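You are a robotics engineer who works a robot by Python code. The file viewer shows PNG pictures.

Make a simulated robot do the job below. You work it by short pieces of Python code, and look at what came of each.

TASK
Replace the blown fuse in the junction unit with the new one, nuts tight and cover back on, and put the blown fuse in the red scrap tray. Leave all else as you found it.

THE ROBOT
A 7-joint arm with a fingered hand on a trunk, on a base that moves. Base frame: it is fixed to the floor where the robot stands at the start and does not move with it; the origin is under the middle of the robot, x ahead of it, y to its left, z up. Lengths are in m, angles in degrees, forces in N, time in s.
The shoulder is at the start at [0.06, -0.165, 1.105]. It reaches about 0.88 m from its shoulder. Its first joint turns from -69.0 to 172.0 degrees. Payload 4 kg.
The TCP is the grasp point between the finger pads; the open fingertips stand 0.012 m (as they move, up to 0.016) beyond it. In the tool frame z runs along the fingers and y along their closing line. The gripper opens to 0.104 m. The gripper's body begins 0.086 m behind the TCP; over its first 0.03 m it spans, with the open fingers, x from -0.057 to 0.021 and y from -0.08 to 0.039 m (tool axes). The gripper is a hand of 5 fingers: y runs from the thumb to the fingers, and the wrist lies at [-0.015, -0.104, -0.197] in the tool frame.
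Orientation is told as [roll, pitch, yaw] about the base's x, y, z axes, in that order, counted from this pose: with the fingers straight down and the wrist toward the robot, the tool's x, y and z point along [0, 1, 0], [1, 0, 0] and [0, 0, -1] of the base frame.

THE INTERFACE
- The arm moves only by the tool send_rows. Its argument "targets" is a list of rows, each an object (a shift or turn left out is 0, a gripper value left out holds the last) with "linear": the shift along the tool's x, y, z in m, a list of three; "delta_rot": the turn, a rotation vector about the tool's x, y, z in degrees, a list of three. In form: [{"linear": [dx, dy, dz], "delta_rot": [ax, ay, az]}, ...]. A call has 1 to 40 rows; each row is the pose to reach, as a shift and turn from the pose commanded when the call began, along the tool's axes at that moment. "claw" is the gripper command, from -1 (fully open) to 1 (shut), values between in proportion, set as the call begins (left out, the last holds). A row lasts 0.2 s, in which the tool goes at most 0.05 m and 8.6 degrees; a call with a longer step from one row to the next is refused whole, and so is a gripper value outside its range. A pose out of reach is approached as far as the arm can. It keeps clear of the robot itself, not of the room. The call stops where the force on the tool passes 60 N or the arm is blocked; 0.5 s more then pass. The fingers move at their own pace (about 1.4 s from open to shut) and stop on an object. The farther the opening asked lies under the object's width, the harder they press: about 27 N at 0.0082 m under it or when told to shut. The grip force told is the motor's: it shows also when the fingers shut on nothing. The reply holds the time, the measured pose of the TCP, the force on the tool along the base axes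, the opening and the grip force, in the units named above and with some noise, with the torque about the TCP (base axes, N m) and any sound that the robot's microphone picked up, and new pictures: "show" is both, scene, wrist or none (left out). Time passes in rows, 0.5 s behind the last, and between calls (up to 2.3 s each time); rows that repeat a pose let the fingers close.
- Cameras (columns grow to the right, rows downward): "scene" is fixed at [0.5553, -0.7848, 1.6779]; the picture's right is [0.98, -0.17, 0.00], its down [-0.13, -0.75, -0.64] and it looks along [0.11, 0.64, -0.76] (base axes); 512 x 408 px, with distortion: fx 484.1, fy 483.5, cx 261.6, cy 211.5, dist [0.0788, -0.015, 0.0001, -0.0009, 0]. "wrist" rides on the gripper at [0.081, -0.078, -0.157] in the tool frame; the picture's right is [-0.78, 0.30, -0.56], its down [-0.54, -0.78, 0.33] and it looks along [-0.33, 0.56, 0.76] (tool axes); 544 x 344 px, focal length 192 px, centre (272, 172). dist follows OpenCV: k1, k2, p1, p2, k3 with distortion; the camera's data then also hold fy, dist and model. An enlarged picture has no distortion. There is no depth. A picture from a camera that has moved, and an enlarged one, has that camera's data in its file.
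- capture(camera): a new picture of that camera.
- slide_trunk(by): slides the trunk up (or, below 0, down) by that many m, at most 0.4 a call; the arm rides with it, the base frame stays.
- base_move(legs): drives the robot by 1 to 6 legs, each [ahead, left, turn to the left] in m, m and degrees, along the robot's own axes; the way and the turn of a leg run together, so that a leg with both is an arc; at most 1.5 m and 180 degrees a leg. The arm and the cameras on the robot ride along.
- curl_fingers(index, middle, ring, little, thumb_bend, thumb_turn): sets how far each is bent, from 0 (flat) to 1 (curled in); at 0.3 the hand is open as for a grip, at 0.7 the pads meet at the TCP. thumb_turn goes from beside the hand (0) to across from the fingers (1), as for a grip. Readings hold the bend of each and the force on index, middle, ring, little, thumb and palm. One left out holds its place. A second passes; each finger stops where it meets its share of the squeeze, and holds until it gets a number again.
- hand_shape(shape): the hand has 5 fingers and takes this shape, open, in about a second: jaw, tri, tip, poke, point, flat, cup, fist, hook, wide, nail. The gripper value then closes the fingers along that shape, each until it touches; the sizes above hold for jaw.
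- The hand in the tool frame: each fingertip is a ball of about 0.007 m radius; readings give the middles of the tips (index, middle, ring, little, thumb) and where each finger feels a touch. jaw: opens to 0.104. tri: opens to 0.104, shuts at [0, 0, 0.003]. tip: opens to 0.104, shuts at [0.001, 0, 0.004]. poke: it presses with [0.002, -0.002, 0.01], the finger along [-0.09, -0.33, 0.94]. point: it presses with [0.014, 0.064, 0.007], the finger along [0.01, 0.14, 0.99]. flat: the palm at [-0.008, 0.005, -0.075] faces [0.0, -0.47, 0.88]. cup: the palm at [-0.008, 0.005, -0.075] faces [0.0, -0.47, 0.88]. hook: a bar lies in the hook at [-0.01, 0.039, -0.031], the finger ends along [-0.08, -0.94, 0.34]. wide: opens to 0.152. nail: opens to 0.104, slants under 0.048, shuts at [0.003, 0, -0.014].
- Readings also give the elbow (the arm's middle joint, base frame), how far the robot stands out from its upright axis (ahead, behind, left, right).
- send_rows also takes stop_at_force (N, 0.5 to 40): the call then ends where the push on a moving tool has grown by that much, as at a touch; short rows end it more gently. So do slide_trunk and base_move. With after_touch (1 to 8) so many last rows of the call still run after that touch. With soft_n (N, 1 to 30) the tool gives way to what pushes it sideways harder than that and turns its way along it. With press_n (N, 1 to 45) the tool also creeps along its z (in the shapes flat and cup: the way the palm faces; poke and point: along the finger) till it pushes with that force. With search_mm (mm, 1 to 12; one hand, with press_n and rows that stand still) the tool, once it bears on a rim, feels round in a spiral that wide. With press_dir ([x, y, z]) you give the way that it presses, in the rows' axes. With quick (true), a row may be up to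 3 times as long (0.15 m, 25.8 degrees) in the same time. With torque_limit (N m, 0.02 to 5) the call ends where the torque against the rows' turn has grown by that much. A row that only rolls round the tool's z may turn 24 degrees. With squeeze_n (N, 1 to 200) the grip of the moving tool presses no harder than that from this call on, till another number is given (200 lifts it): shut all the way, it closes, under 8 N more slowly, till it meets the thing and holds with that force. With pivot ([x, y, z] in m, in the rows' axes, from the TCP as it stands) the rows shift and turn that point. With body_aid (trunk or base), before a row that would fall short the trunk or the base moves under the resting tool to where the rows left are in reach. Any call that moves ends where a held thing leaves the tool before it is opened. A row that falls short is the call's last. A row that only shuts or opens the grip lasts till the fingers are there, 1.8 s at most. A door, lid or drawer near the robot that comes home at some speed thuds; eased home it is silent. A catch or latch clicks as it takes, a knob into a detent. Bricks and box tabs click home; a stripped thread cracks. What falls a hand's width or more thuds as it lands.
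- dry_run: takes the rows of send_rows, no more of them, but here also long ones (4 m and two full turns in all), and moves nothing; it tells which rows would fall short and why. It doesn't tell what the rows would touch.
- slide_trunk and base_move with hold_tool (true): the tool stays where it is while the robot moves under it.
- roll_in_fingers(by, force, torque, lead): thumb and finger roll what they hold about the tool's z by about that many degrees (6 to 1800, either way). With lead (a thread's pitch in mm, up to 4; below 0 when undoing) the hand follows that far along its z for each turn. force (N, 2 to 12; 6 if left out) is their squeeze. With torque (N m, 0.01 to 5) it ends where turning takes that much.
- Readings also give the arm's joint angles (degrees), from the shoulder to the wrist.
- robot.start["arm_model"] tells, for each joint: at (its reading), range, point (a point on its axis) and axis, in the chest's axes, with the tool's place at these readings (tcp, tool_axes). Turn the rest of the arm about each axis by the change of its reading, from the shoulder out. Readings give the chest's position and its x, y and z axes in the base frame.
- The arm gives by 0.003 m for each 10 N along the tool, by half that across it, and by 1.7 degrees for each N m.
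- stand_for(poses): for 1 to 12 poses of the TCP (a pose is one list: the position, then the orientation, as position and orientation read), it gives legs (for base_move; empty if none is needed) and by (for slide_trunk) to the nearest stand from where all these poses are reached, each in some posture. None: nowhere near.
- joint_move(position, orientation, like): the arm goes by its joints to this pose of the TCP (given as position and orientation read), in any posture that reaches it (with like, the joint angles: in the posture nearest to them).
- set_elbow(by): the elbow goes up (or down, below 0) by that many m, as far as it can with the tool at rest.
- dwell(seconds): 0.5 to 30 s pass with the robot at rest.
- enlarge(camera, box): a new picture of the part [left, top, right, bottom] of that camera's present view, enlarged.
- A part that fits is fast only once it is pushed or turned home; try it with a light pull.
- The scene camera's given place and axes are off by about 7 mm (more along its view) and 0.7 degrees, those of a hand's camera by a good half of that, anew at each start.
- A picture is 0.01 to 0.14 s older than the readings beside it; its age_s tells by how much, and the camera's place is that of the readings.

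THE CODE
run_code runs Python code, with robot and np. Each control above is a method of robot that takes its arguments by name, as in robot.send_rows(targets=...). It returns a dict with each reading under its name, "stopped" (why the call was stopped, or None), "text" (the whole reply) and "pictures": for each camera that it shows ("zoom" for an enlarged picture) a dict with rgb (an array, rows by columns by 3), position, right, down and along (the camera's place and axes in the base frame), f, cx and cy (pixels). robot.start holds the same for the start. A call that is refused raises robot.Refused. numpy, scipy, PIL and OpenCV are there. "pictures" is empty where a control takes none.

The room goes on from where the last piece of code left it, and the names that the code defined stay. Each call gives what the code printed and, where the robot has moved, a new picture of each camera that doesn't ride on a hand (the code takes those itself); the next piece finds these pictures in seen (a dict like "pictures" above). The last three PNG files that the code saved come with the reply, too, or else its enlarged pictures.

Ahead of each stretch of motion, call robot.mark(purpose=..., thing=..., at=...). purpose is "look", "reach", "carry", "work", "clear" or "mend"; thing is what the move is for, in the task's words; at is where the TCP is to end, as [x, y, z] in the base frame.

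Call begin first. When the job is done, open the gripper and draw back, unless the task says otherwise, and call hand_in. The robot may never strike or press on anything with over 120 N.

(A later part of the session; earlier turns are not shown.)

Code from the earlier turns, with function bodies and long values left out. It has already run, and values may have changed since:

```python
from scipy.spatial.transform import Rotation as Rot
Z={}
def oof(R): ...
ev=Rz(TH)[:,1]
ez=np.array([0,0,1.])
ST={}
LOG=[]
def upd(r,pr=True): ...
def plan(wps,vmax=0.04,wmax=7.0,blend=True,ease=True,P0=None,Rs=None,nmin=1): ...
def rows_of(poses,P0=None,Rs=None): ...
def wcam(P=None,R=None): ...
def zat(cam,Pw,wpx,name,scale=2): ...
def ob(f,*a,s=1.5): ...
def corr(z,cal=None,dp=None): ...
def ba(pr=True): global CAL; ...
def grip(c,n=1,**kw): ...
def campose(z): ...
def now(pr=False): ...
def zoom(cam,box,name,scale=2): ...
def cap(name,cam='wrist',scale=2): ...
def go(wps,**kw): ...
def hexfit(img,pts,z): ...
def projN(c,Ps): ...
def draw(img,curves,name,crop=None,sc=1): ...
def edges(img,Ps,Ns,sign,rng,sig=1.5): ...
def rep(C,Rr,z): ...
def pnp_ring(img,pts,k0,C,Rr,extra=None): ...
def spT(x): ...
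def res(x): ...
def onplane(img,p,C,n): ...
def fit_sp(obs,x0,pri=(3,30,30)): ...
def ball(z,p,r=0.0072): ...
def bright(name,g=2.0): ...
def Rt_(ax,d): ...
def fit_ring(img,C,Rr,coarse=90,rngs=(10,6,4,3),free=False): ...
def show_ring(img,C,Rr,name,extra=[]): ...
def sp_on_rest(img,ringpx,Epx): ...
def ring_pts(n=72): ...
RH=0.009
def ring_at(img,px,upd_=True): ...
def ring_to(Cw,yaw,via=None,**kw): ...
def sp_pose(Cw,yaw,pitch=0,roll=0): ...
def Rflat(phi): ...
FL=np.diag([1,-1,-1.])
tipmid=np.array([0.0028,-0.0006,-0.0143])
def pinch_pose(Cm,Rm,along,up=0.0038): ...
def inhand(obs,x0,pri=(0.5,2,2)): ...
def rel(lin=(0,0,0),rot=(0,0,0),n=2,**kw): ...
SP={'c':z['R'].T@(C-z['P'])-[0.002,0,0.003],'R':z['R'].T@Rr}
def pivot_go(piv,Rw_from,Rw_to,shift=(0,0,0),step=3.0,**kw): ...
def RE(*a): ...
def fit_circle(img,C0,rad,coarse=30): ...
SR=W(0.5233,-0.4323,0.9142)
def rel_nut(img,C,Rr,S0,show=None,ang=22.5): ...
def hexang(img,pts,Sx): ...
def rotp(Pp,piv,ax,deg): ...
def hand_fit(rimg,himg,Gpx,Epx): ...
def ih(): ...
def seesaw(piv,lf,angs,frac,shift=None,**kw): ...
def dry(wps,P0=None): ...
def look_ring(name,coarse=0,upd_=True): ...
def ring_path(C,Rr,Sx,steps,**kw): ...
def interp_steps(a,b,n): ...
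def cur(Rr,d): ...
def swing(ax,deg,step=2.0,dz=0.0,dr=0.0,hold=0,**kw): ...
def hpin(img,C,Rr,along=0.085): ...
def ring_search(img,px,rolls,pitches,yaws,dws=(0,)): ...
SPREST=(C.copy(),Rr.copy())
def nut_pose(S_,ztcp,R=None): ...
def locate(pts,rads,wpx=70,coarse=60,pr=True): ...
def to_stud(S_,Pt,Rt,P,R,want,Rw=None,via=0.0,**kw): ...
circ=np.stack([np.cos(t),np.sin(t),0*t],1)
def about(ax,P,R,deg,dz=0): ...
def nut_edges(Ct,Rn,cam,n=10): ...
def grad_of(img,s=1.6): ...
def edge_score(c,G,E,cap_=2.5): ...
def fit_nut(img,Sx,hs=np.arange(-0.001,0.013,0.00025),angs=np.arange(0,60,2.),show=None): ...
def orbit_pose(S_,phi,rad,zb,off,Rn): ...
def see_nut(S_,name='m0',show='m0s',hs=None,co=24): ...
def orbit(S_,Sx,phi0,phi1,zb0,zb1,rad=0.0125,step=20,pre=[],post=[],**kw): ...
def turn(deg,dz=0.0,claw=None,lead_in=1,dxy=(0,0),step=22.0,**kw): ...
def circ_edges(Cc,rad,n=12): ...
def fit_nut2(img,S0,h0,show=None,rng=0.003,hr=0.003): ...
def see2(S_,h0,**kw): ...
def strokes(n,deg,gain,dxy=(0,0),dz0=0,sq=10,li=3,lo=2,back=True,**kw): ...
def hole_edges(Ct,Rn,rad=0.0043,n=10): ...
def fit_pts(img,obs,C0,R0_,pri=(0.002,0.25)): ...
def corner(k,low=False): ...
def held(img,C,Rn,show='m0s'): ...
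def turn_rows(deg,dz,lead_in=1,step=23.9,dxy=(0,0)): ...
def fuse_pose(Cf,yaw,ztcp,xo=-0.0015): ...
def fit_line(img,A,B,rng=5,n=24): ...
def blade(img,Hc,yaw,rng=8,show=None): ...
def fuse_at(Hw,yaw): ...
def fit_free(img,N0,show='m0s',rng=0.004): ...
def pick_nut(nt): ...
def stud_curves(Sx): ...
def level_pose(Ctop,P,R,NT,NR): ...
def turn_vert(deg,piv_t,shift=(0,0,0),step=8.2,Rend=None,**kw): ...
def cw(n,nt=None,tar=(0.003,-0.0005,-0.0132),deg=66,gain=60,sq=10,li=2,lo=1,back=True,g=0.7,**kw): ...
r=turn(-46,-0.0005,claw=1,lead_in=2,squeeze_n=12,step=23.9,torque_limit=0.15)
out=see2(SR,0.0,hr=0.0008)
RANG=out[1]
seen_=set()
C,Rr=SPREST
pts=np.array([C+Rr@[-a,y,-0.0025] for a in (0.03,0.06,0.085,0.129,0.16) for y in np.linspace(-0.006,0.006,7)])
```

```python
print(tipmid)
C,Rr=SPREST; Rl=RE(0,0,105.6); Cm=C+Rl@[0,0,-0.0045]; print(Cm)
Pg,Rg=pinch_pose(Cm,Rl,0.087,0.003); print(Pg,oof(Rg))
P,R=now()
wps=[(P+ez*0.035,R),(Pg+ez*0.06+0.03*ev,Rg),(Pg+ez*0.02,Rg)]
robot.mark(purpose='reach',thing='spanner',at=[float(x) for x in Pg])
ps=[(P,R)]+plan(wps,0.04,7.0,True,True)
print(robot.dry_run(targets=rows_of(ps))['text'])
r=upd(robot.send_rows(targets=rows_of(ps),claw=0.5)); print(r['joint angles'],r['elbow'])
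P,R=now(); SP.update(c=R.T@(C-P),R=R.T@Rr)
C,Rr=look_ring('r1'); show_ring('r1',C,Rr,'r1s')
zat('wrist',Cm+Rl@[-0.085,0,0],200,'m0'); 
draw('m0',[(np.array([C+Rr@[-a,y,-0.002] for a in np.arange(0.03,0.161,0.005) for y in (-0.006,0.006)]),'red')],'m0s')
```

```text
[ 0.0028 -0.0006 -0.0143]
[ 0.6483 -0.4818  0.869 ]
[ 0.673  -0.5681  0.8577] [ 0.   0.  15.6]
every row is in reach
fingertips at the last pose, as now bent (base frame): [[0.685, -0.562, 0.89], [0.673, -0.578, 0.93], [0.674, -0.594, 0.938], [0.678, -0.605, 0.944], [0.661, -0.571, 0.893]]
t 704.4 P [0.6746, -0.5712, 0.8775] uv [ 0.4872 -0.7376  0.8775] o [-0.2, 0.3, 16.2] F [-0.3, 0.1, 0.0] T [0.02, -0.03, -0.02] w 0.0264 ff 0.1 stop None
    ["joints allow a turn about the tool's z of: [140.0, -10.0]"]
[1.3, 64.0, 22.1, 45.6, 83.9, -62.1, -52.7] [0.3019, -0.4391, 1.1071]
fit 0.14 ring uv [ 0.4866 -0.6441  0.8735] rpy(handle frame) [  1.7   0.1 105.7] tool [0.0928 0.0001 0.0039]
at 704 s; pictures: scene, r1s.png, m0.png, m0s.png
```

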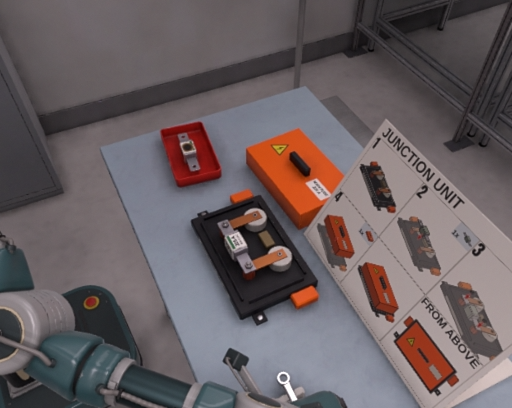

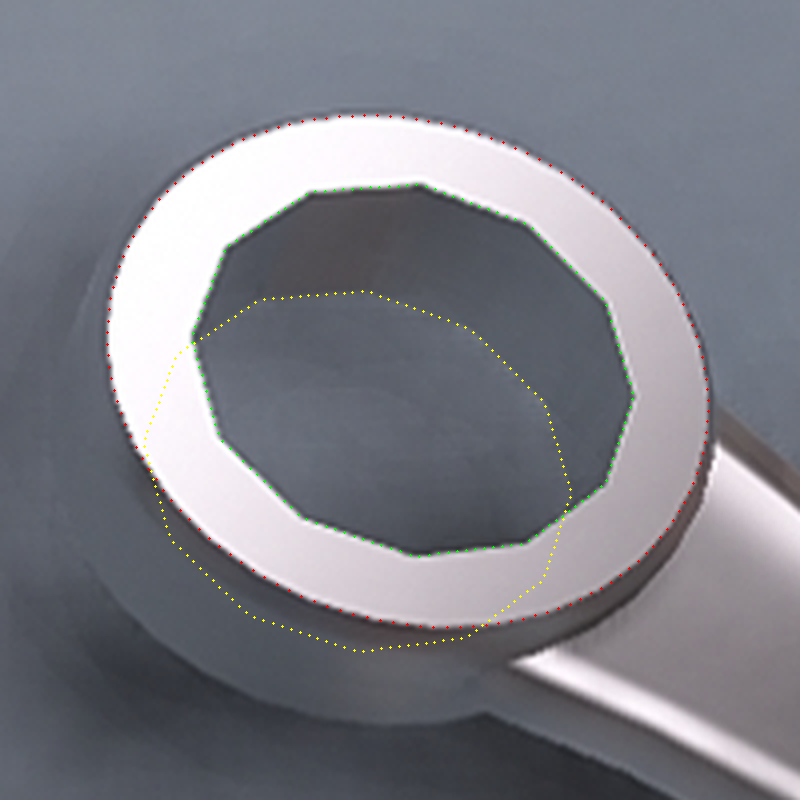

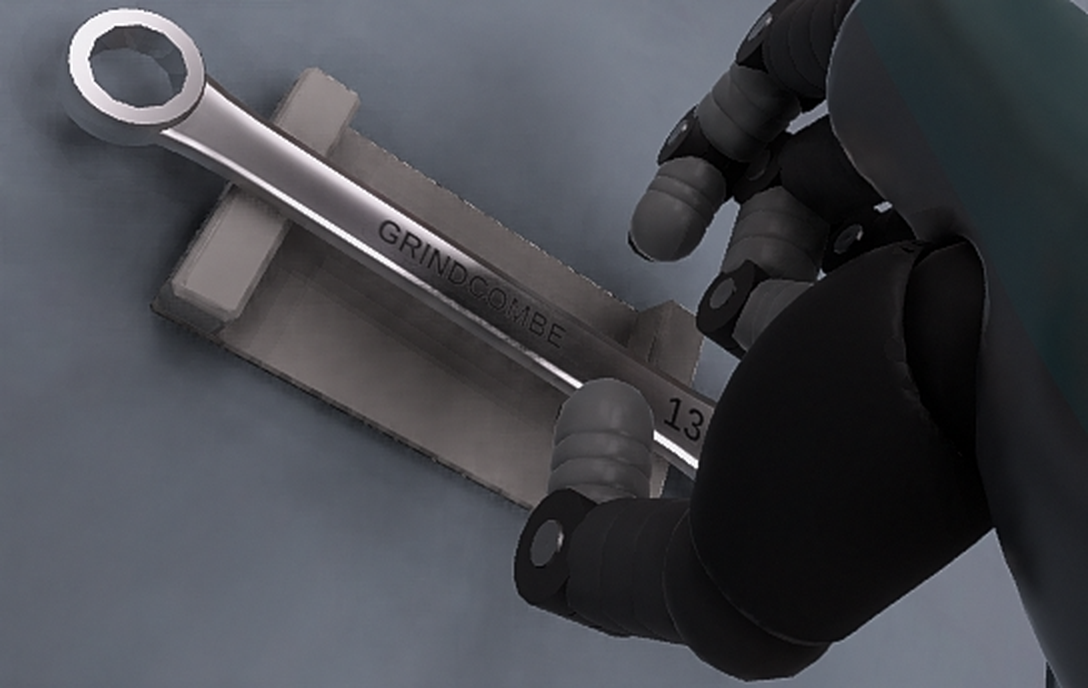

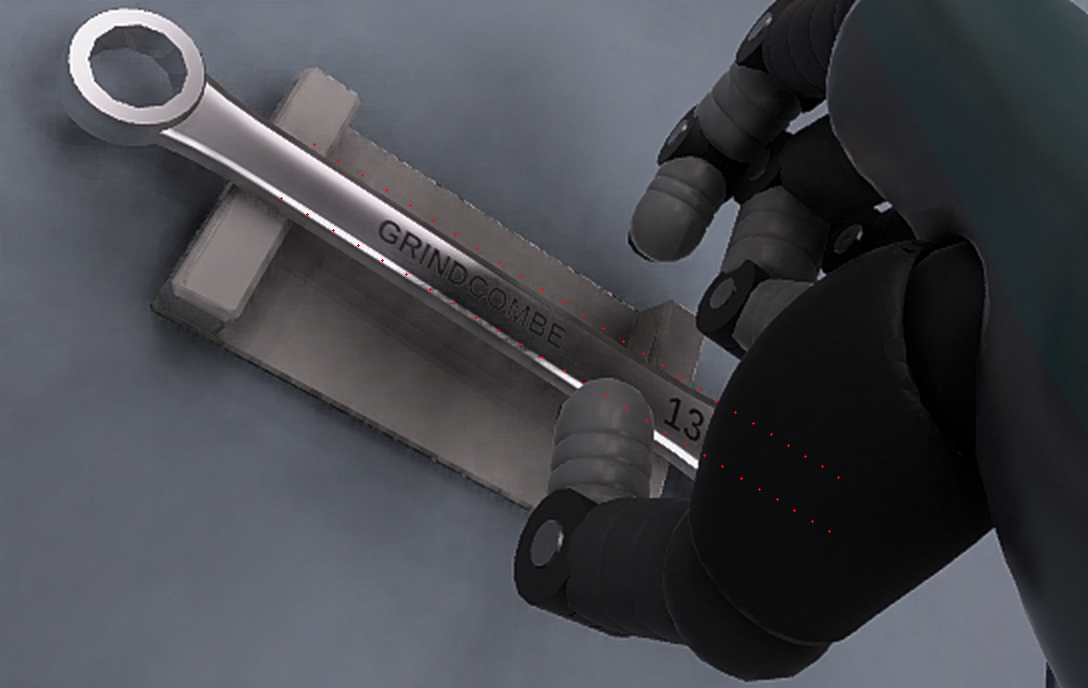

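```python
z=Z['r1']; Rl=RE(0,0,105.3); Cm=C+Rl@[0,0,-0.0045]
Pg,Rg=pinch_pose(Cm,Rl,0.086,0.003); ST['P'],ST['R']=z['P'].copy(),z['R'].copy()
P=ST['P']
ps=[(P+(Pg-P)*np.array([min(1,1.8*k),min(1,1.8*k),k]),Rg) for k in (0.22,0.48,0.72,0.9,1.0)]
r=upd(robot.send_rows(targets=rows_of(ps),stop_at_force=3))
P,R=now(); SP.update(c=R.T@(C-P),R=R.T@Rr)
C,Rr=look_ring('r1'); hpin('r1',C,Rr,0.086)
```

```text
t 706.4 P [0.6725, -0.5659, 0.8578] uv [ 0.4866 -0.7319  0.8578] o [-0.2, 0.2, 15.4] F [-0.1, -0.4, 0.0] T [0.03, 0.0, 0.02] w 0.0264 ff 0.0 stop None
    ["joints allow a turn about the tool's z of: [140.0, -10.0]"]
fit 0.22 ring uv [ 0.4869 -0.6429  0.8742] rpy(handle frame) [  1.7   0.2 105.7] tool [ 0.0881 -0.0001 -0.0164]
handle at pinch, tool frame [ 0.0021  0.0004 -0.012 ]
at 706 s; pictures: scene, r1.png
```

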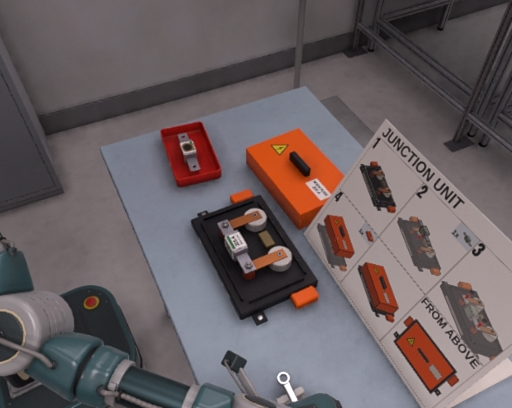

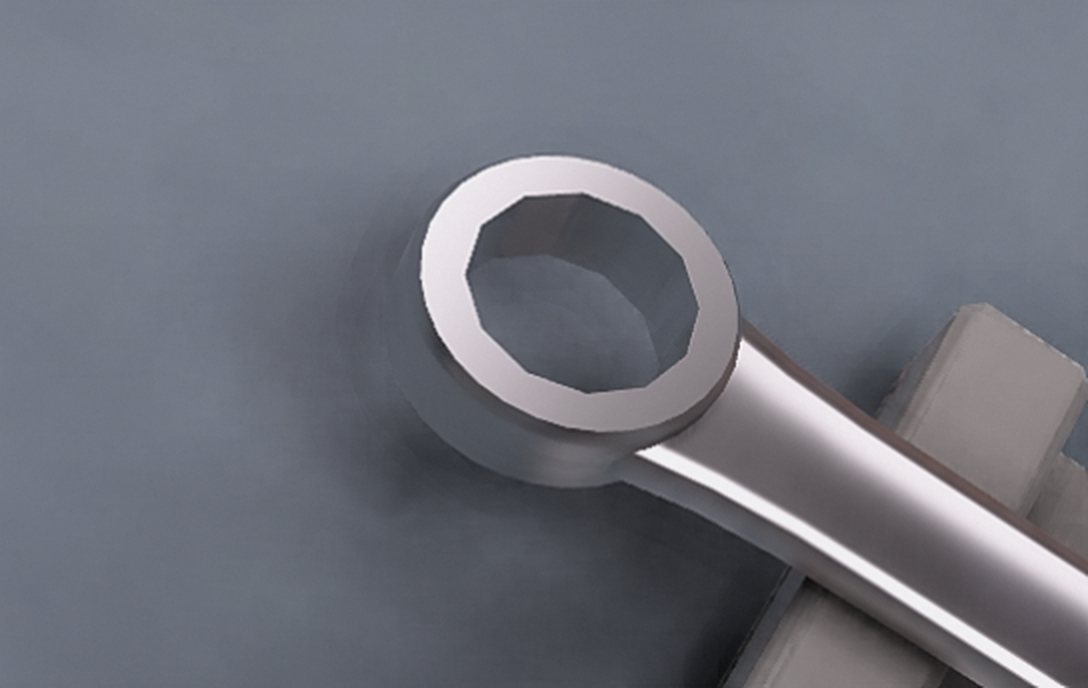

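```python
r=grip(1,squeeze_n=7.5); print(r['finger forces'],r['fingertips'])
r=upd(robot.curl_fingers(little=0.79)); print(r['text'])
C,Rr=look_ring('r1'); hpin('r1',C,Rr,0.086); hpin('r1',C,Rr,0.129); ih()
```

```text
t 707.9 P [0.673, -0.5658, 0.8583] uv [ 0.4871 -0.7319  0.8583] o [-0.1, 0.1, 15.4] F [0.1, -0.7, 2.5] T [0.0, 0.0, 0.01] w 0.0086 ff 5.3 stop None
    ['mean force: [-0.01, -0.01, 0.09]', 'touch: [[0.0037, 0.0055, -0.0118], -, -, -, [0.0018, -0.0083, -0.0109]]', "joints allow a turn about the tool's z of: [140.0, -10.0]"]
[5.6, 0.0, 0.0, 0.0, 7.6, 0.0] [[0.0026, 0.0099, -0.0137], [-0.0086, -0.0041, -0.0513], [-0.0247, -0.0072, -0.0594], [-0.0355, -0.0076, -0.0648], [0.0033, -0.0128, -0.0163]]
t 708.8 P [0.6724, -0.5655, 0.8586] uv [ 0.4867 -0.7315  0.8586] o [-0.1, 0.1, 15.4] F [-0.5, -0.7, 1.9] T [0.04, 0.0, -0.01] w 0.0085 ff 5.4 stop None
    ['mean force: [-0.45, -0.64, 1.6]', 'touch: [[0.0038, 0.0049, -0.0121], -, -, -, [0.0018, -0.008, -0.0114]]']
clock: 708.8
position: [0.6724, -0.5655, 0.8586]
orientation: [-0.1, 0.1, 15.4]
wrist_force: [-0.5, -0.7, 1.9]
mean force: [-0.45, -0.64, 1.6]
torque: [0.04, 0.0, -0.01]
gripper_width: 0.0085
finger_force: 5.4
shape: fingers
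bend: [0.74, 0.97, 0.99, 0.97, 0.5, 1.0]
finger forces: [4.1, 0.0, 0.0, 0.0, 6.8, 0.1]
fingertips: [[0.0037, 0.0105, -0.0143], [-0.0091, -0.0044, -0.0539], [-0.0256, -0.0065, -0.0612], [-0.0352, -0.0084, -0.0623], [0.0033, -0.0128, -0.0163]]
touch: [[0.0038, 0.0049, -0.0121], -, -, -, [0.0018, -0.008, -0.0114]]
joint angles: [1.1, 62.1, 21.9, 45.4, 83.1, -60.0, -52.9]
elbow: [0.2996, -0.441, 1.096]
trunk travel left (down, up): [-0.743, 0.167]
robot x, y, heading: [0.0668, -0.0252, 19.9]
stands out: [0.441, 0.24, 0.24, 0.78]
chest position: [0.069, -0.0276, 1.2488]
chest axes: [[0.9408, 0.339, -0.0007], [-0.3389, 0.9408, 0.0047], [0.0023, -0.0042, 1.0]]
fit 0.16 ring uv [ 0.4851 -0.6426  0.8741] rpy(handle frame) [ -3.    0.2 105.9] tool [ 0.0885 -0.0024 -0.0157]
handle at pinch, tool frame [ 0.0025 -0.0011 -0.0114]
handle at pinch, tool frame [-0.0405 -0.0005 -0.0115]
in-hand rpy [-3.1  0.1  0.8]
at 709 s; pictures: scene, r1.png
```

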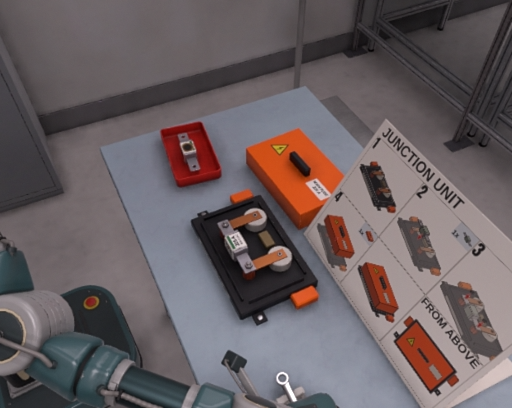

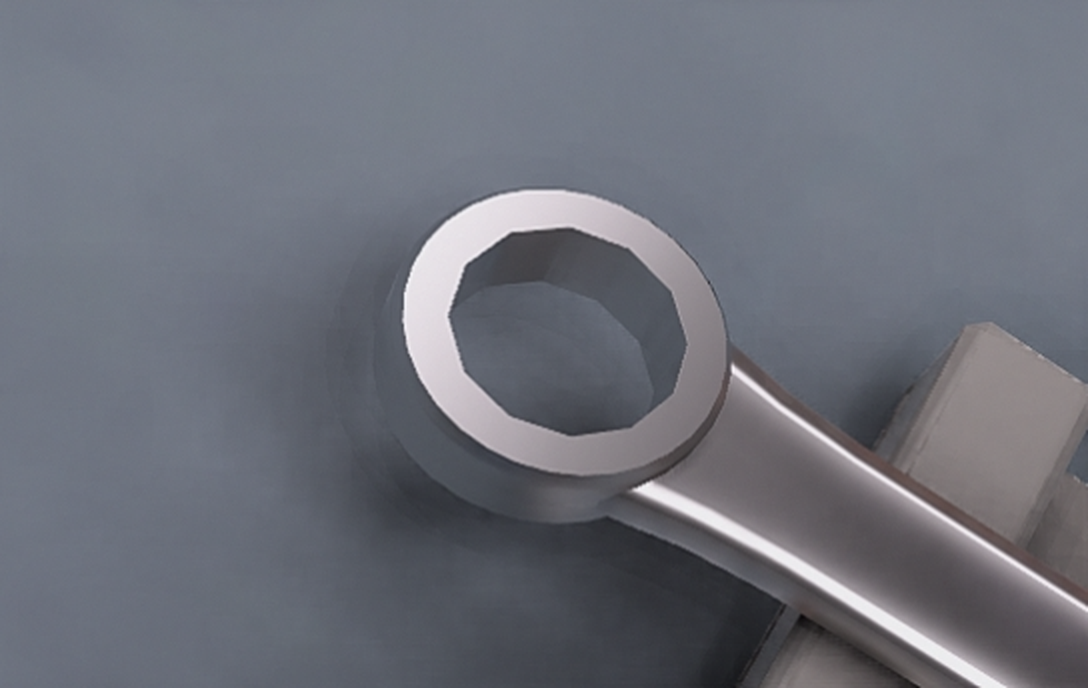

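```python
r=upd(robot.dwell(seconds=0.5)); print(r['bend'],r['finger forces'],r['fingertips'])
```

```text
t 709.3 P [0.6724, -0.5655, 0.8586] uv [ 0.4867 -0.7315  0.8586] o [-0.1, 0.1, 15.4] F [-0.1, -1.4, 1.9] T [0.02, -0.01, 0.02] w 0.0085 ff 5.4 stop None
    ['mean force: [-1.08, -1.1, 1.59]', 'touch: [[0.0032, 0.0047, -0.0116], -, -, -, [0.0019, -0.008, -0.0114]]']
[0.74, 0.97, 0.99, 0.96, 0.5, 1.0] [4.2, 0.1, 0.1, 0.1, 6.8, 0.1] [[0.0037, 0.0105, -0.0143], [-0.0091, -0.0044, -0.0539], [-0.0256, -0.0065, -0.0612], [-0.0352, -0.0084, -0.0623], [0.0033, -0.0128, -0.0163]]
at 709 s; pictures: scene
```

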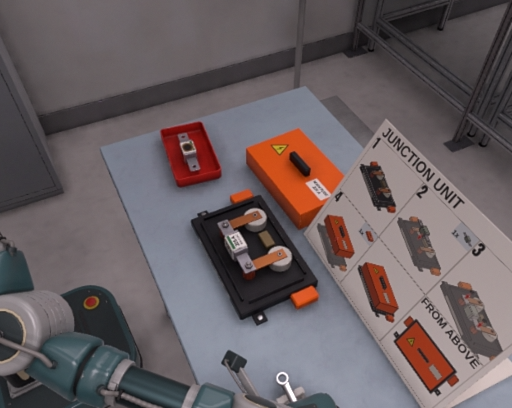

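```python
r=upd(robot.curl_fingers(little=0.78)); print(r['bend'],r['finger forces'],r['fingertips'])
```

```text
t 710.2 P [0.6725, -0.5655, 0.8586] uv [ 0.4868 -0.7315  0.8586] o [-0.1, 0.1, 15.4] F [-0.7, -1.1, 1.6] T [0.02, 0.0, 0.02] w 0.0085 ff 5.2 stop None
    ['mean force: [-0.51, -0.56, 1.86]', 'touch: [[0.0041, 0.0044, -0.0113], -, -, -, [0.0023, -0.0084, -0.0116]]']
[0.74, 0.97, 0.99, 0.93, 0.5, 1.0] [4.1, 0.0, 0.1, 0.0, 6.8, 0.0] [[0.0037, 0.0105, -0.0143], [-0.0091, -0.0044, -0.0539], [-0.0256, -0.0065, -0.0612], [-0.036, -0.0079, -0.0576], [0.0033, -0.0128, -0.0163]]
at 710 s; pictures: scene
```

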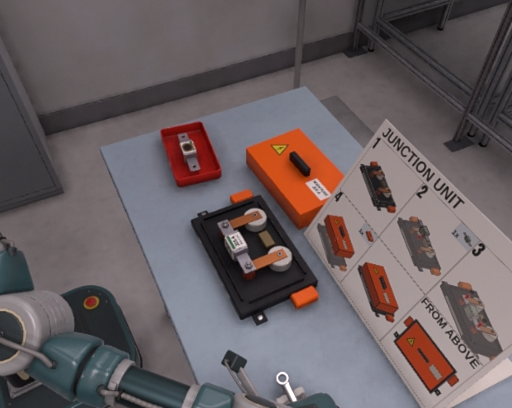

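```python
r=upd(robot.dwell(seconds=3)); print(r['bend'],r['finger forces'],r['fingertips'])
```

```text
t 713.2 P [0.6725, -0.5655, 0.8586] uv [ 0.4868 -0.7315  0.8586] o [-0.1, 0.1, 15.4] F [-0.2, -0.7, 1.4] T [0.04, 0.01, -0.03] w 0.0085 ff 4.7 stop None
    ['mean force: [-0.33, -0.61, 1.77]', 'touch: [[0.0041, 0.005, -0.0117], -, -, -, [0.0028, -0.0081, -0.011]]']
[0.74, 0.97, 0.99, 0.93, 0.5, 1.0] [4.1, 0.0, 0.0, 0.1, 6.7, 0.1] [[0.0037, 0.0105, -0.0143], [-0.0091, -0.0044, -0.0539], [-0.0256, -0.0065, -0.0612], [-0.0361, -0.0067, -0.0583], [0.0033, -0.0128, -0.0163]]
at 713 s; pictures: scene
```

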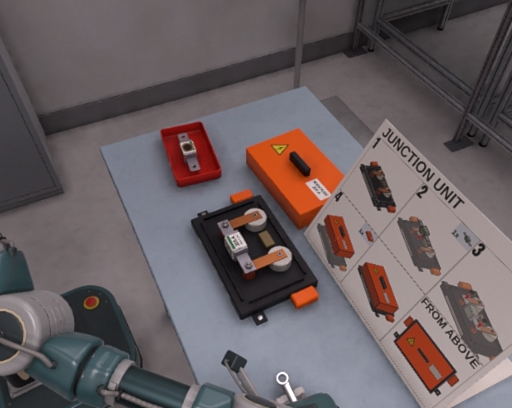

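```python
r=upd(robot.send_rows(targets=[{'linear':[0,0,0]}],squeeze_n=9)); print(r['shape'],r['bend'],r['finger forces'])
r=upd(robot.curl_fingers(little=0.78)); print(r['bend'],r['finger forces'],r['fingertips'])
```

```text
t 713.5 P [0.6725, -0.5655, 0.8586] uv [ 0.4868 -0.7315  0.8586] o [-0.1, 0.1, 15.4] F [0.3, -0.6, 2.5] T [-0.02, 0.0, 0.0] w 0.0085 ff 5.7 stop None
    ['mean force: [-0.3, -0.41, 1.72]', 'touch: [[0.004, 0.0047, -0.0125], -, -, -, [0.0009, -0.0079, -0.0112]]', "joints allow a turn about the tool's z of: [140.0, -10.0]"]
fingers [0.74, 0.97, 0.99, 0.93, 0.5, 1.0] [4.1, 0.0, 0.0, 0.0, 6.7, 0.0]
t 714.4 P [0.6725, -0.5655, 0.8586] uv [ 0.4868 -0.7315  0.8586] o [-0.1, 0.1, 15.4] F [-0.8, -1.5, 1.2] T [0.03, 0.02, -0.01] w 0.0085 ff 5.5 stop None
    ['mean force: [-0.51, -0.58, 1.85]', 'touch: [[0.004, 0.0054, -0.0116], -, -, -, [0.0023, -0.0076, -0.0104]]']
[0.74, 0.97, 0.99, 0.9, 0.5, 1.0] [4.1, 0.1, 0.0, 0.0, 6.7, 0.1] [[0.0037, 0.0105, -0.0143], [-0.0091, -0.0044, -0.0539], [-0.0256, -0.0065, -0.0612], [-0.0358, -0.0096, -0.0518], [0.0033, -0.0128, -0.0163]]
at 714 s; pictures: scene
```

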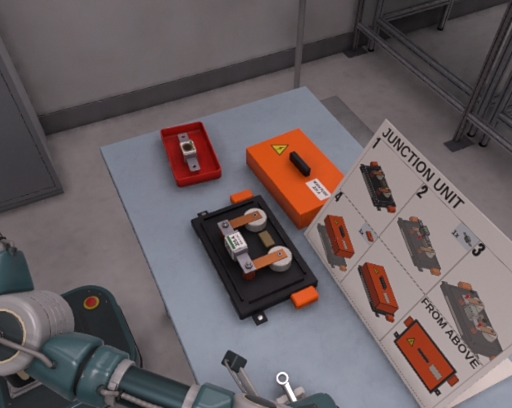

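```python
r=upd(robot.curl_fingers(little=0.62)); print(r['bend'],r['finger forces'],r['fingertips'])
```

```text
t 715.4 P [0.6725, -0.5655, 0.8586] uv [ 0.4868 -0.7315  0.8586] o [-0.1, 0.1, 15.4] F [-0.9, 0.1, 2.8] T [0.0, 0.03, 0.02] w 0.0085 ff 5.4 stop None
    ['mean force: [-0.26, -0.75, 1.69]', 'touch: [[0.0042, 0.0052, -0.0117], -, -, -, [0.0023, -0.0079, -0.0108]]']
[0.74, 0.97, 0.99, 0.86, 0.5, 1.0] [4.1, 0.0, 0.1, 0.0, 6.7, 0.0] [[0.0037, 0.0105, -0.0143], [-0.0091, -0.0044, -0.0539], [-0.0256, -0.0065, -0.0612], [-0.0366, -0.0071, -0.045], [0.0033, -0.0128, -0.0163]]
at 715 s; pictures: scene
```

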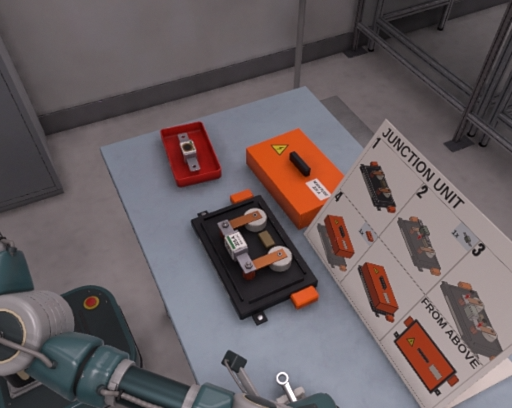

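```python
for i in range(3):
    r=upd(robot.curl_fingers(little=0.755),False); print(r['bend'],r['finger forces'],r['fingertips'][3],r.get('touch'))
    if r['finger forces'][3]>0.5: break
C,Rr=look_ring('r1'); hpin('r1',C,Rr,0.086); hpin('r1',C,Rr,0.129); ih()
```

```text
[0.74, 0.97, 0.99, 0.86, 0.5, 1.0] [4.2, 0.1, 0.0, 0.0, 6.7, 0.0] [-0.0364, -0.009, -0.0436] [[0.0038, 0.0049, -0.0119], None, None, None, [0.0024, -0.0075, -0.0104]]
[0.74, 0.97, 0.99, 0.85, 0.5, 1.0] [4.1, 0.1, 0.0, 0.0, 6.7, 0.0] [-0.0348, -0.0096, -0.0413] [[0.0037, 0.0049, -0.0115], None, None, None, [0.0027, -0.0079, -0.0117]]
[0.74, 0.97, 0.99, 0.83, 0.5, 1.0] [4.1, 0.1, 0.0, 0.1, 6.7, 0.0] [-0.0361, -0.0088, -0.0371] [[0.0039, 0.0051, -0.0124], None, None, None, [0.0024, -0.0083, -0.0106]]
fit 0.22 ring uv [ 0.485  -0.6426  0.8742] rpy(handle frame) [ -3.    0.3 106. ] tool [ 0.0885 -0.0025 -0.0157]
handle at pinch, tool frame [ 0.0025 -0.001  -0.0115]
handle at pinch, tool frame [-0.0405 -0.0005 -0.0116]
in-hand rpy [-3.2  0.2  0.8]
at 718 s; pictures: scene, r1.png
```

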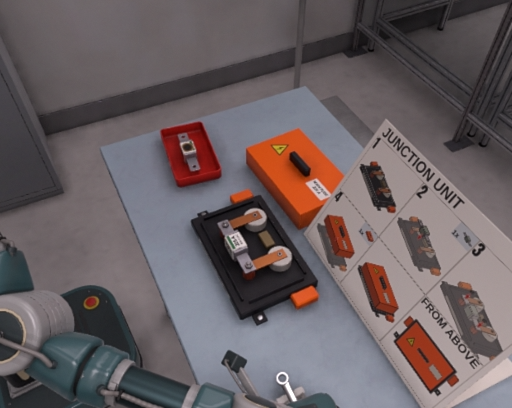

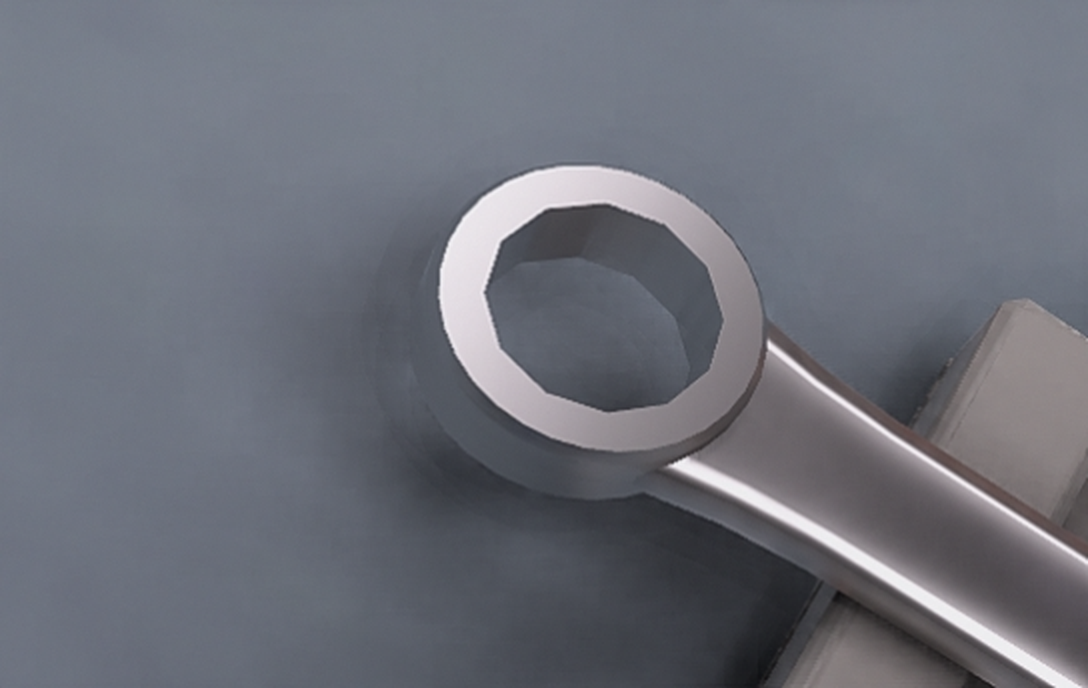

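```python
for i in range(3):
    zt=r['fingertips'][3][2]; need=-0.0215-zt
    if need<0.0015 or r['finger forces'][3]>0.4: break
    b=r['bend'][3]; cmd=b-min(0.28,0.06+need/0.007*0.2)
    r=upd(robot.curl_fingers(little=float(cmd)),False); print(round(cmd,2),r['bend'],r['finger forces'],r['fingertips'][3],r.get('touch'))
C,Rr=look_ring('r1'); hpin('r1',C,Rr,0.086); hpin('r1',C,Rr,0.125); ih()
cap('w0')
```

```text
0.55 [0.74, 0.97, 0.99, 0.79, 0.5, 1.0] [4.1, 0.0, 0.0, 0.0, 6.7, 0.1] [-0.0377, -0.0041, -0.0305] [[0.0044, 0.0051, -0.0122], None, None, None, [0.0014, -0.0076, -0.0099]]
0.51 [0.74, 0.97, 0.99, 0.74, 0.5, 1.0] [4.0, 0.1, 0.0, 0.1, 6.8, 0.1] [-0.038, 0.0056, -0.0243] [[0.0045, 0.0047, -0.0116], None, None, None, [0.002, -0.008, -0.01]]
0.6 [0.74, 0.97, 0.99, 0.73, 0.5, 1.0] [4.1, 0.0, 0.1, 0.1, 6.7, 0.1] [-0.0393, 0.009, -0.0209] [[0.0044, 0.0051, -0.0113], None, None, None, [0.0018, -0.0077, -0.0097]]
fit 0.16 ring uv [ 0.485  -0.6426  0.8741] rpy(handle frame) [ -3.    0.3 106.2] tool [ 0.0885 -0.0025 -0.0157]
handle at pinch, tool frame [ 0.0025 -0.0007 -0.0115]
handle at pinch, tool frame [-0.0365 -0.     -0.0116]
in-hand rpy [-3.2  0.2  1. ]
at 721 s; pictures: scene, r1.png, w0.png
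```

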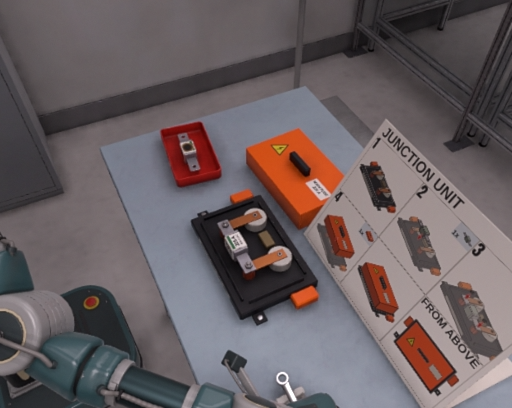

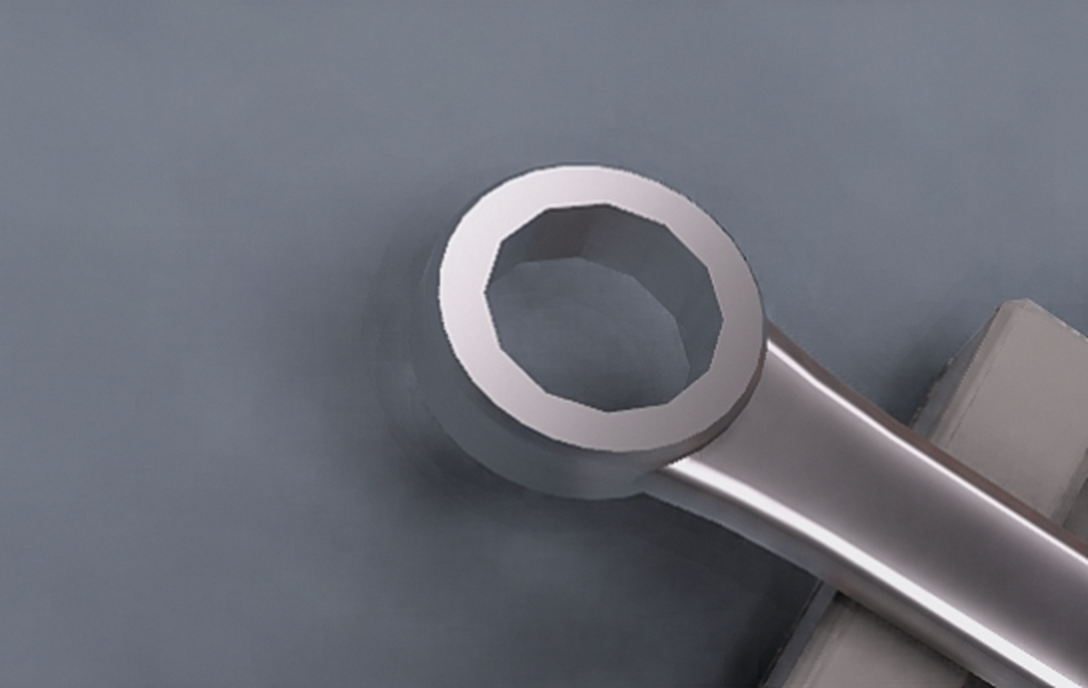

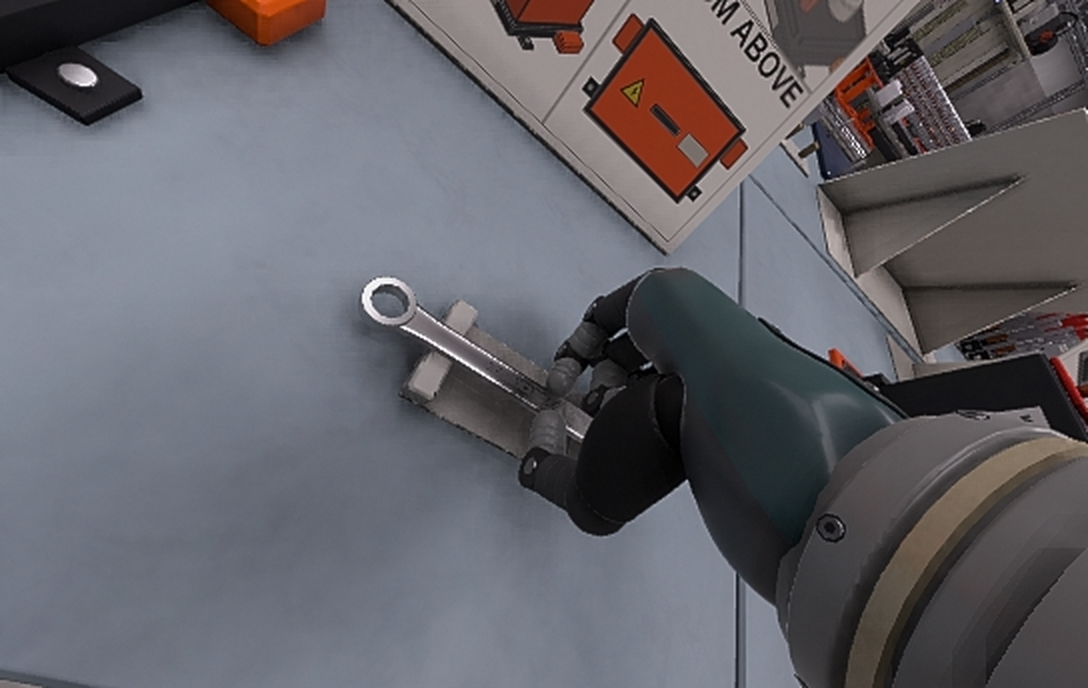

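```python
P,R=now()
Pt,Rt=sp_pose(SR+[0,0,RH+0.006],110,0,0)
robot.mark(purpose='carry',thing='spanner',at=[float(x) for x in Pt])
r=upd(robot.send_rows(targets=rows_of([(P+ez*h,R) for h in (0.002,0.006,0.011,0.014)]))); print(r['finger forces'],r['fingertips'])
C,Rr=look_ring('r1'); hpin('r1',C,Rr,0.086); hpin('r1',C,Rr,0.125); ih()
```

```text
t 722.0 P [0.6731, -0.5651, 0.8718] uv [ 0.4874 -0.7313  0.8718] o [-0.2, 0.1, 15.4] F [-0.2, 0.5, 0.0] T [0.01, -0.01, 0.02] w 0.0086 ff 4.8 stop None
    ['touch: [[0.0034, 0.005, -0.0105], -, -, -, [0.0028, -0.0081, -0.0107]]', "joints allow a turn about the tool's z of: [140.0, -20.0]"]
[4.1, 0.0, 0.0, 0.0, 5.7, 0.1] [[0.0037, 0.0105, -0.0143], [-0.0091, -0.0044, -0.0539], [-0.0256, -0.0065, -0.0612], [-0.0385, 0.01, -0.0215], [0.0033, -0.0133, -0.0147]]
fit 0.15 ring uv [ 0.485  -0.6413  0.8851] rpy(handle frame) [ -3.9   2.1 106.6] tool [ 0.0886 -0.0033 -0.0128]
handle at pinch, tool frame [ 0.0026 -0.0009 -0.0111]
handle at pinch, tool frame [-0.0364  0.0001 -0.0124]
in-hand rpy [-4.   1.9  1.4]
at 722 s; pictures: scene, r1.png
```

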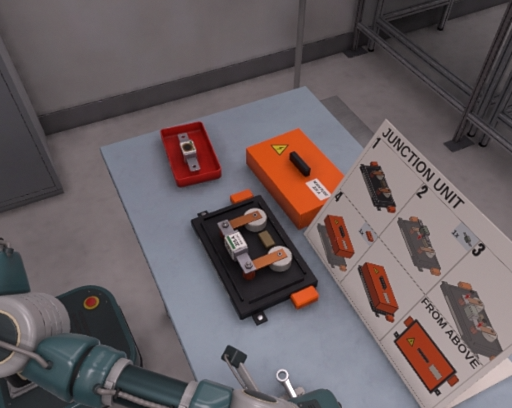

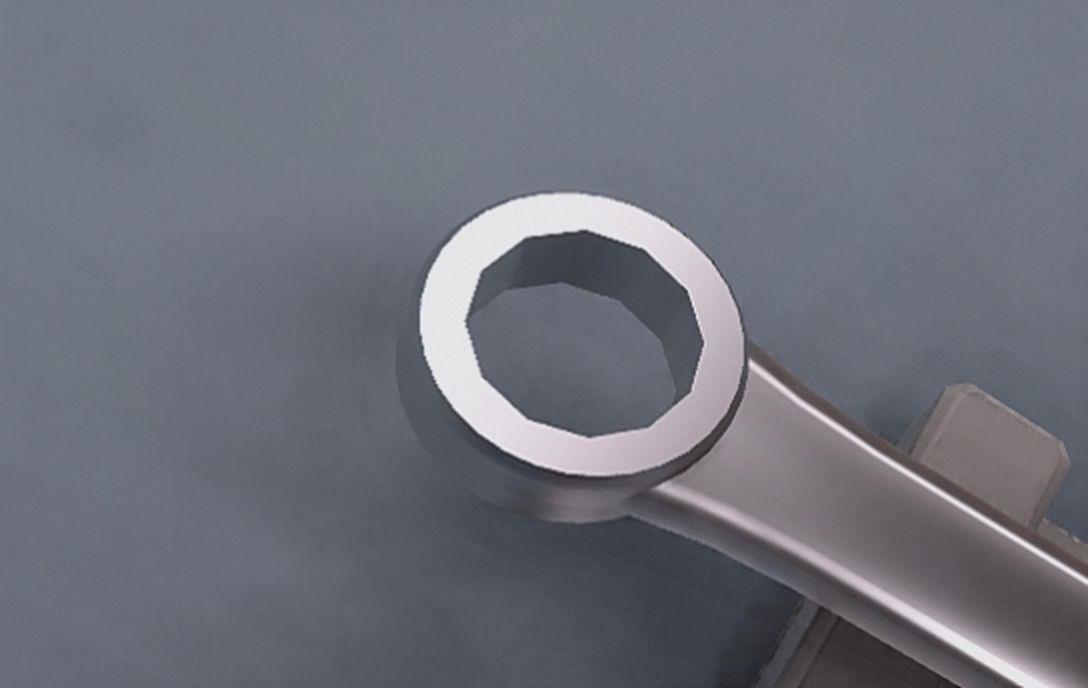

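```python
P,R=now()
Pt,Rt=sp_pose(SR+[0,0,RH+0.006],80,0,0); print(Pt,oof(Rt))
Pm=P+(Pt-P)*0.25; Pm[2]=Pt[2]+0.012
wps=[(Pm,Rot.from_rotvec(0.25*Rot.from_matrix(Rt@R.T).as_rotvec()).as_matrix()@R),(Pt+ez*0.012,Rt),(Pt,Rt)]
robot.mark(purpose='carry',thing='spanner',at=[float(x) for x in Pt-ez*0.017])
r=go(wps,vmax=0.025,wmax=4); print(r['finger forces'],r['fingertips'][0],r['fingertips'][3],r['fingertips'][4])
C,Rr=look_ring('r1',30); hpin('r1',C,Rr,0.086); ih(); Sx,d=rel_nut('r1',C,Rr,SR,'r1s',RANG)
```

```text
[ 0.6083 -0.3549  0.9134] [  1.7963   4.0555 -11.3985]
t 725.4 P [0.6091, -0.3577, 0.9133] uv [ 0.4842 -0.5143  0.9133] o [1.8, 4.3, -11.0] F [0.3, -1.0, -1.9] T [0.04, 0.01, 0.0] w 0.0086 ff 4.9 stop None
    ['touch: [[0.0035, 0.0044, -0.0115], -, -, -, [0.0031, -0.008, -0.0088]]', "joints allow a turn about the tool's z of: [140.0, -190.0]"]
    err mm [ 0.8 -2.8 -0.1] q [-27.1, 55.3, 31.2, 110.2, 44.7, -70.6, 33.3]
    settled err mm [-0.6 -1.9  1. ] [-0.05  0.21  0.11]
[4.2, 0.0, 0.1, 0.1, 5.8, 0.0] [0.0037, 0.0105, -0.0143] [-0.0385, 0.01, -0.0215] [0.0033, -0.0133, -0.0147]
fit 0.22 ring uv [ 0.5221 -0.4339  0.9298] rpy(handle frame) [ 0.1  0.  79.9] tool [ 0.0886 -0.0033 -0.0125]
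handle at pinch, tool frame [ 0.0026 -0.0012 -0.0107]
in-hand rpy [-4.1  1.8  1.2]
stud [ 0.5238 -0.4314  0.9142] 3.21 ring bottom rel. nut top: fwd -3.0 left 0.5 up 12.3
at 725 s; pictures: scene, r1.png, r1s.png
```

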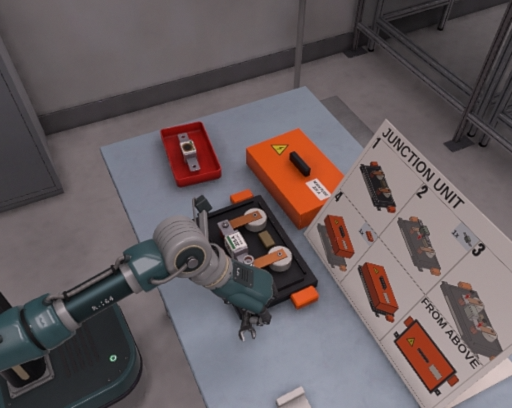

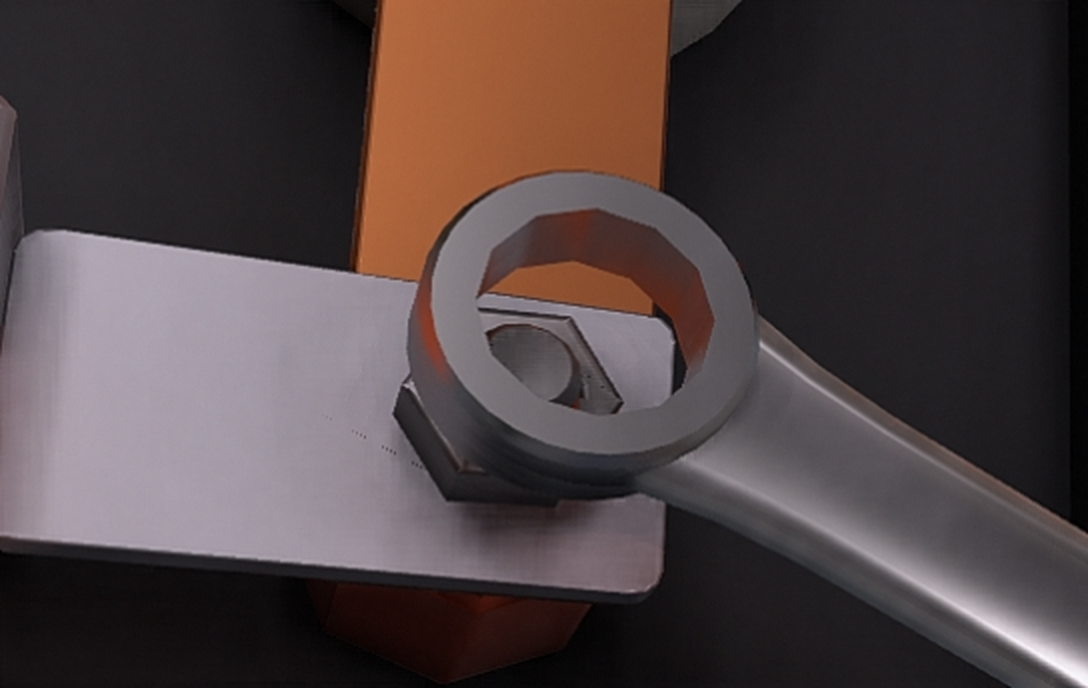

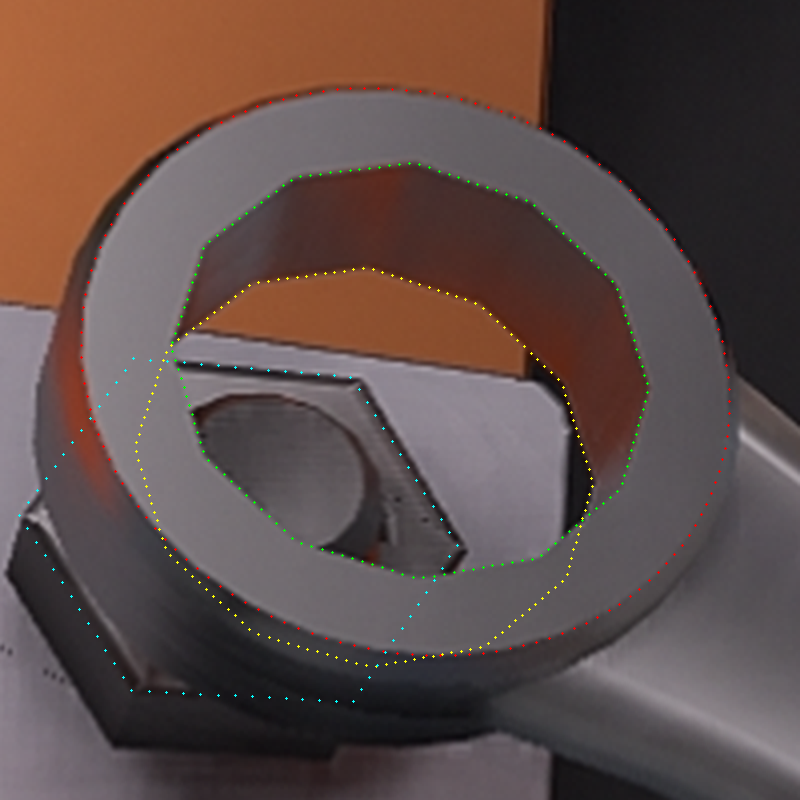

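```python
a=cur(Rr,d); print(np.round(a,1))
st=interp_steps(a,[-0.3,0,7.5,0,0,80],2)+interp_steps([-0.3,0,7.5,0,0,80],[-0.3,0,2.2,0,0,80],2)
r=ring_path(C,Rr,Sx,st,stop_at_force=2)
C,Rr=look_ring('r1',20); hpin('r1',C,Rr,0.086); ih(); Sx,d=rel_nut('r1',C,Rr,SR,'r1s',RANG)
```

```text
[-3.   0.5 12.3  0.1  0.  79.9]
t 726.7 P [0.6076, -0.3547, 0.9029] uv [ 0.4836 -0.511   0.9029] o [1.9, 3.6, -11.0] F [-0.3, 0.2, -1.3] T [0.0, 0.0, 0.02] w 0.0086 ff 5.2 stop None
    ['touch: [[0.0026, 0.0048, -0.011], -, -, -, [0.0027, -0.0082, -0.0089]]', "joints allow a turn about the tool's z of: [140.0, -190.0]"]
    [4.2, 0.1, 0.0, 0.2, 5.7, 0.1] [0.0037, 0.0105, -0.0143] [0.0033, -0.0133, -0.0147]
fit 0.28 ring uv [ 0.5225 -0.431   0.9201] rpy(handle frame) [ 0.4 -0.6 79.6] tool [ 0.0886 -0.0036 -0.013 ]
handle at pinch, tool frame [ 0.0025 -0.0021 -0.0105]
in-hand rpy [-3.3  1.3  0.8]
stud [ 0.5235 -0.4319  0.9142] 2.99 ring bottom rel. nut top: fwd 0.5 left 1.4 up 2.6
at 727 s; pictures: scene, r1.png, r1s.png
```

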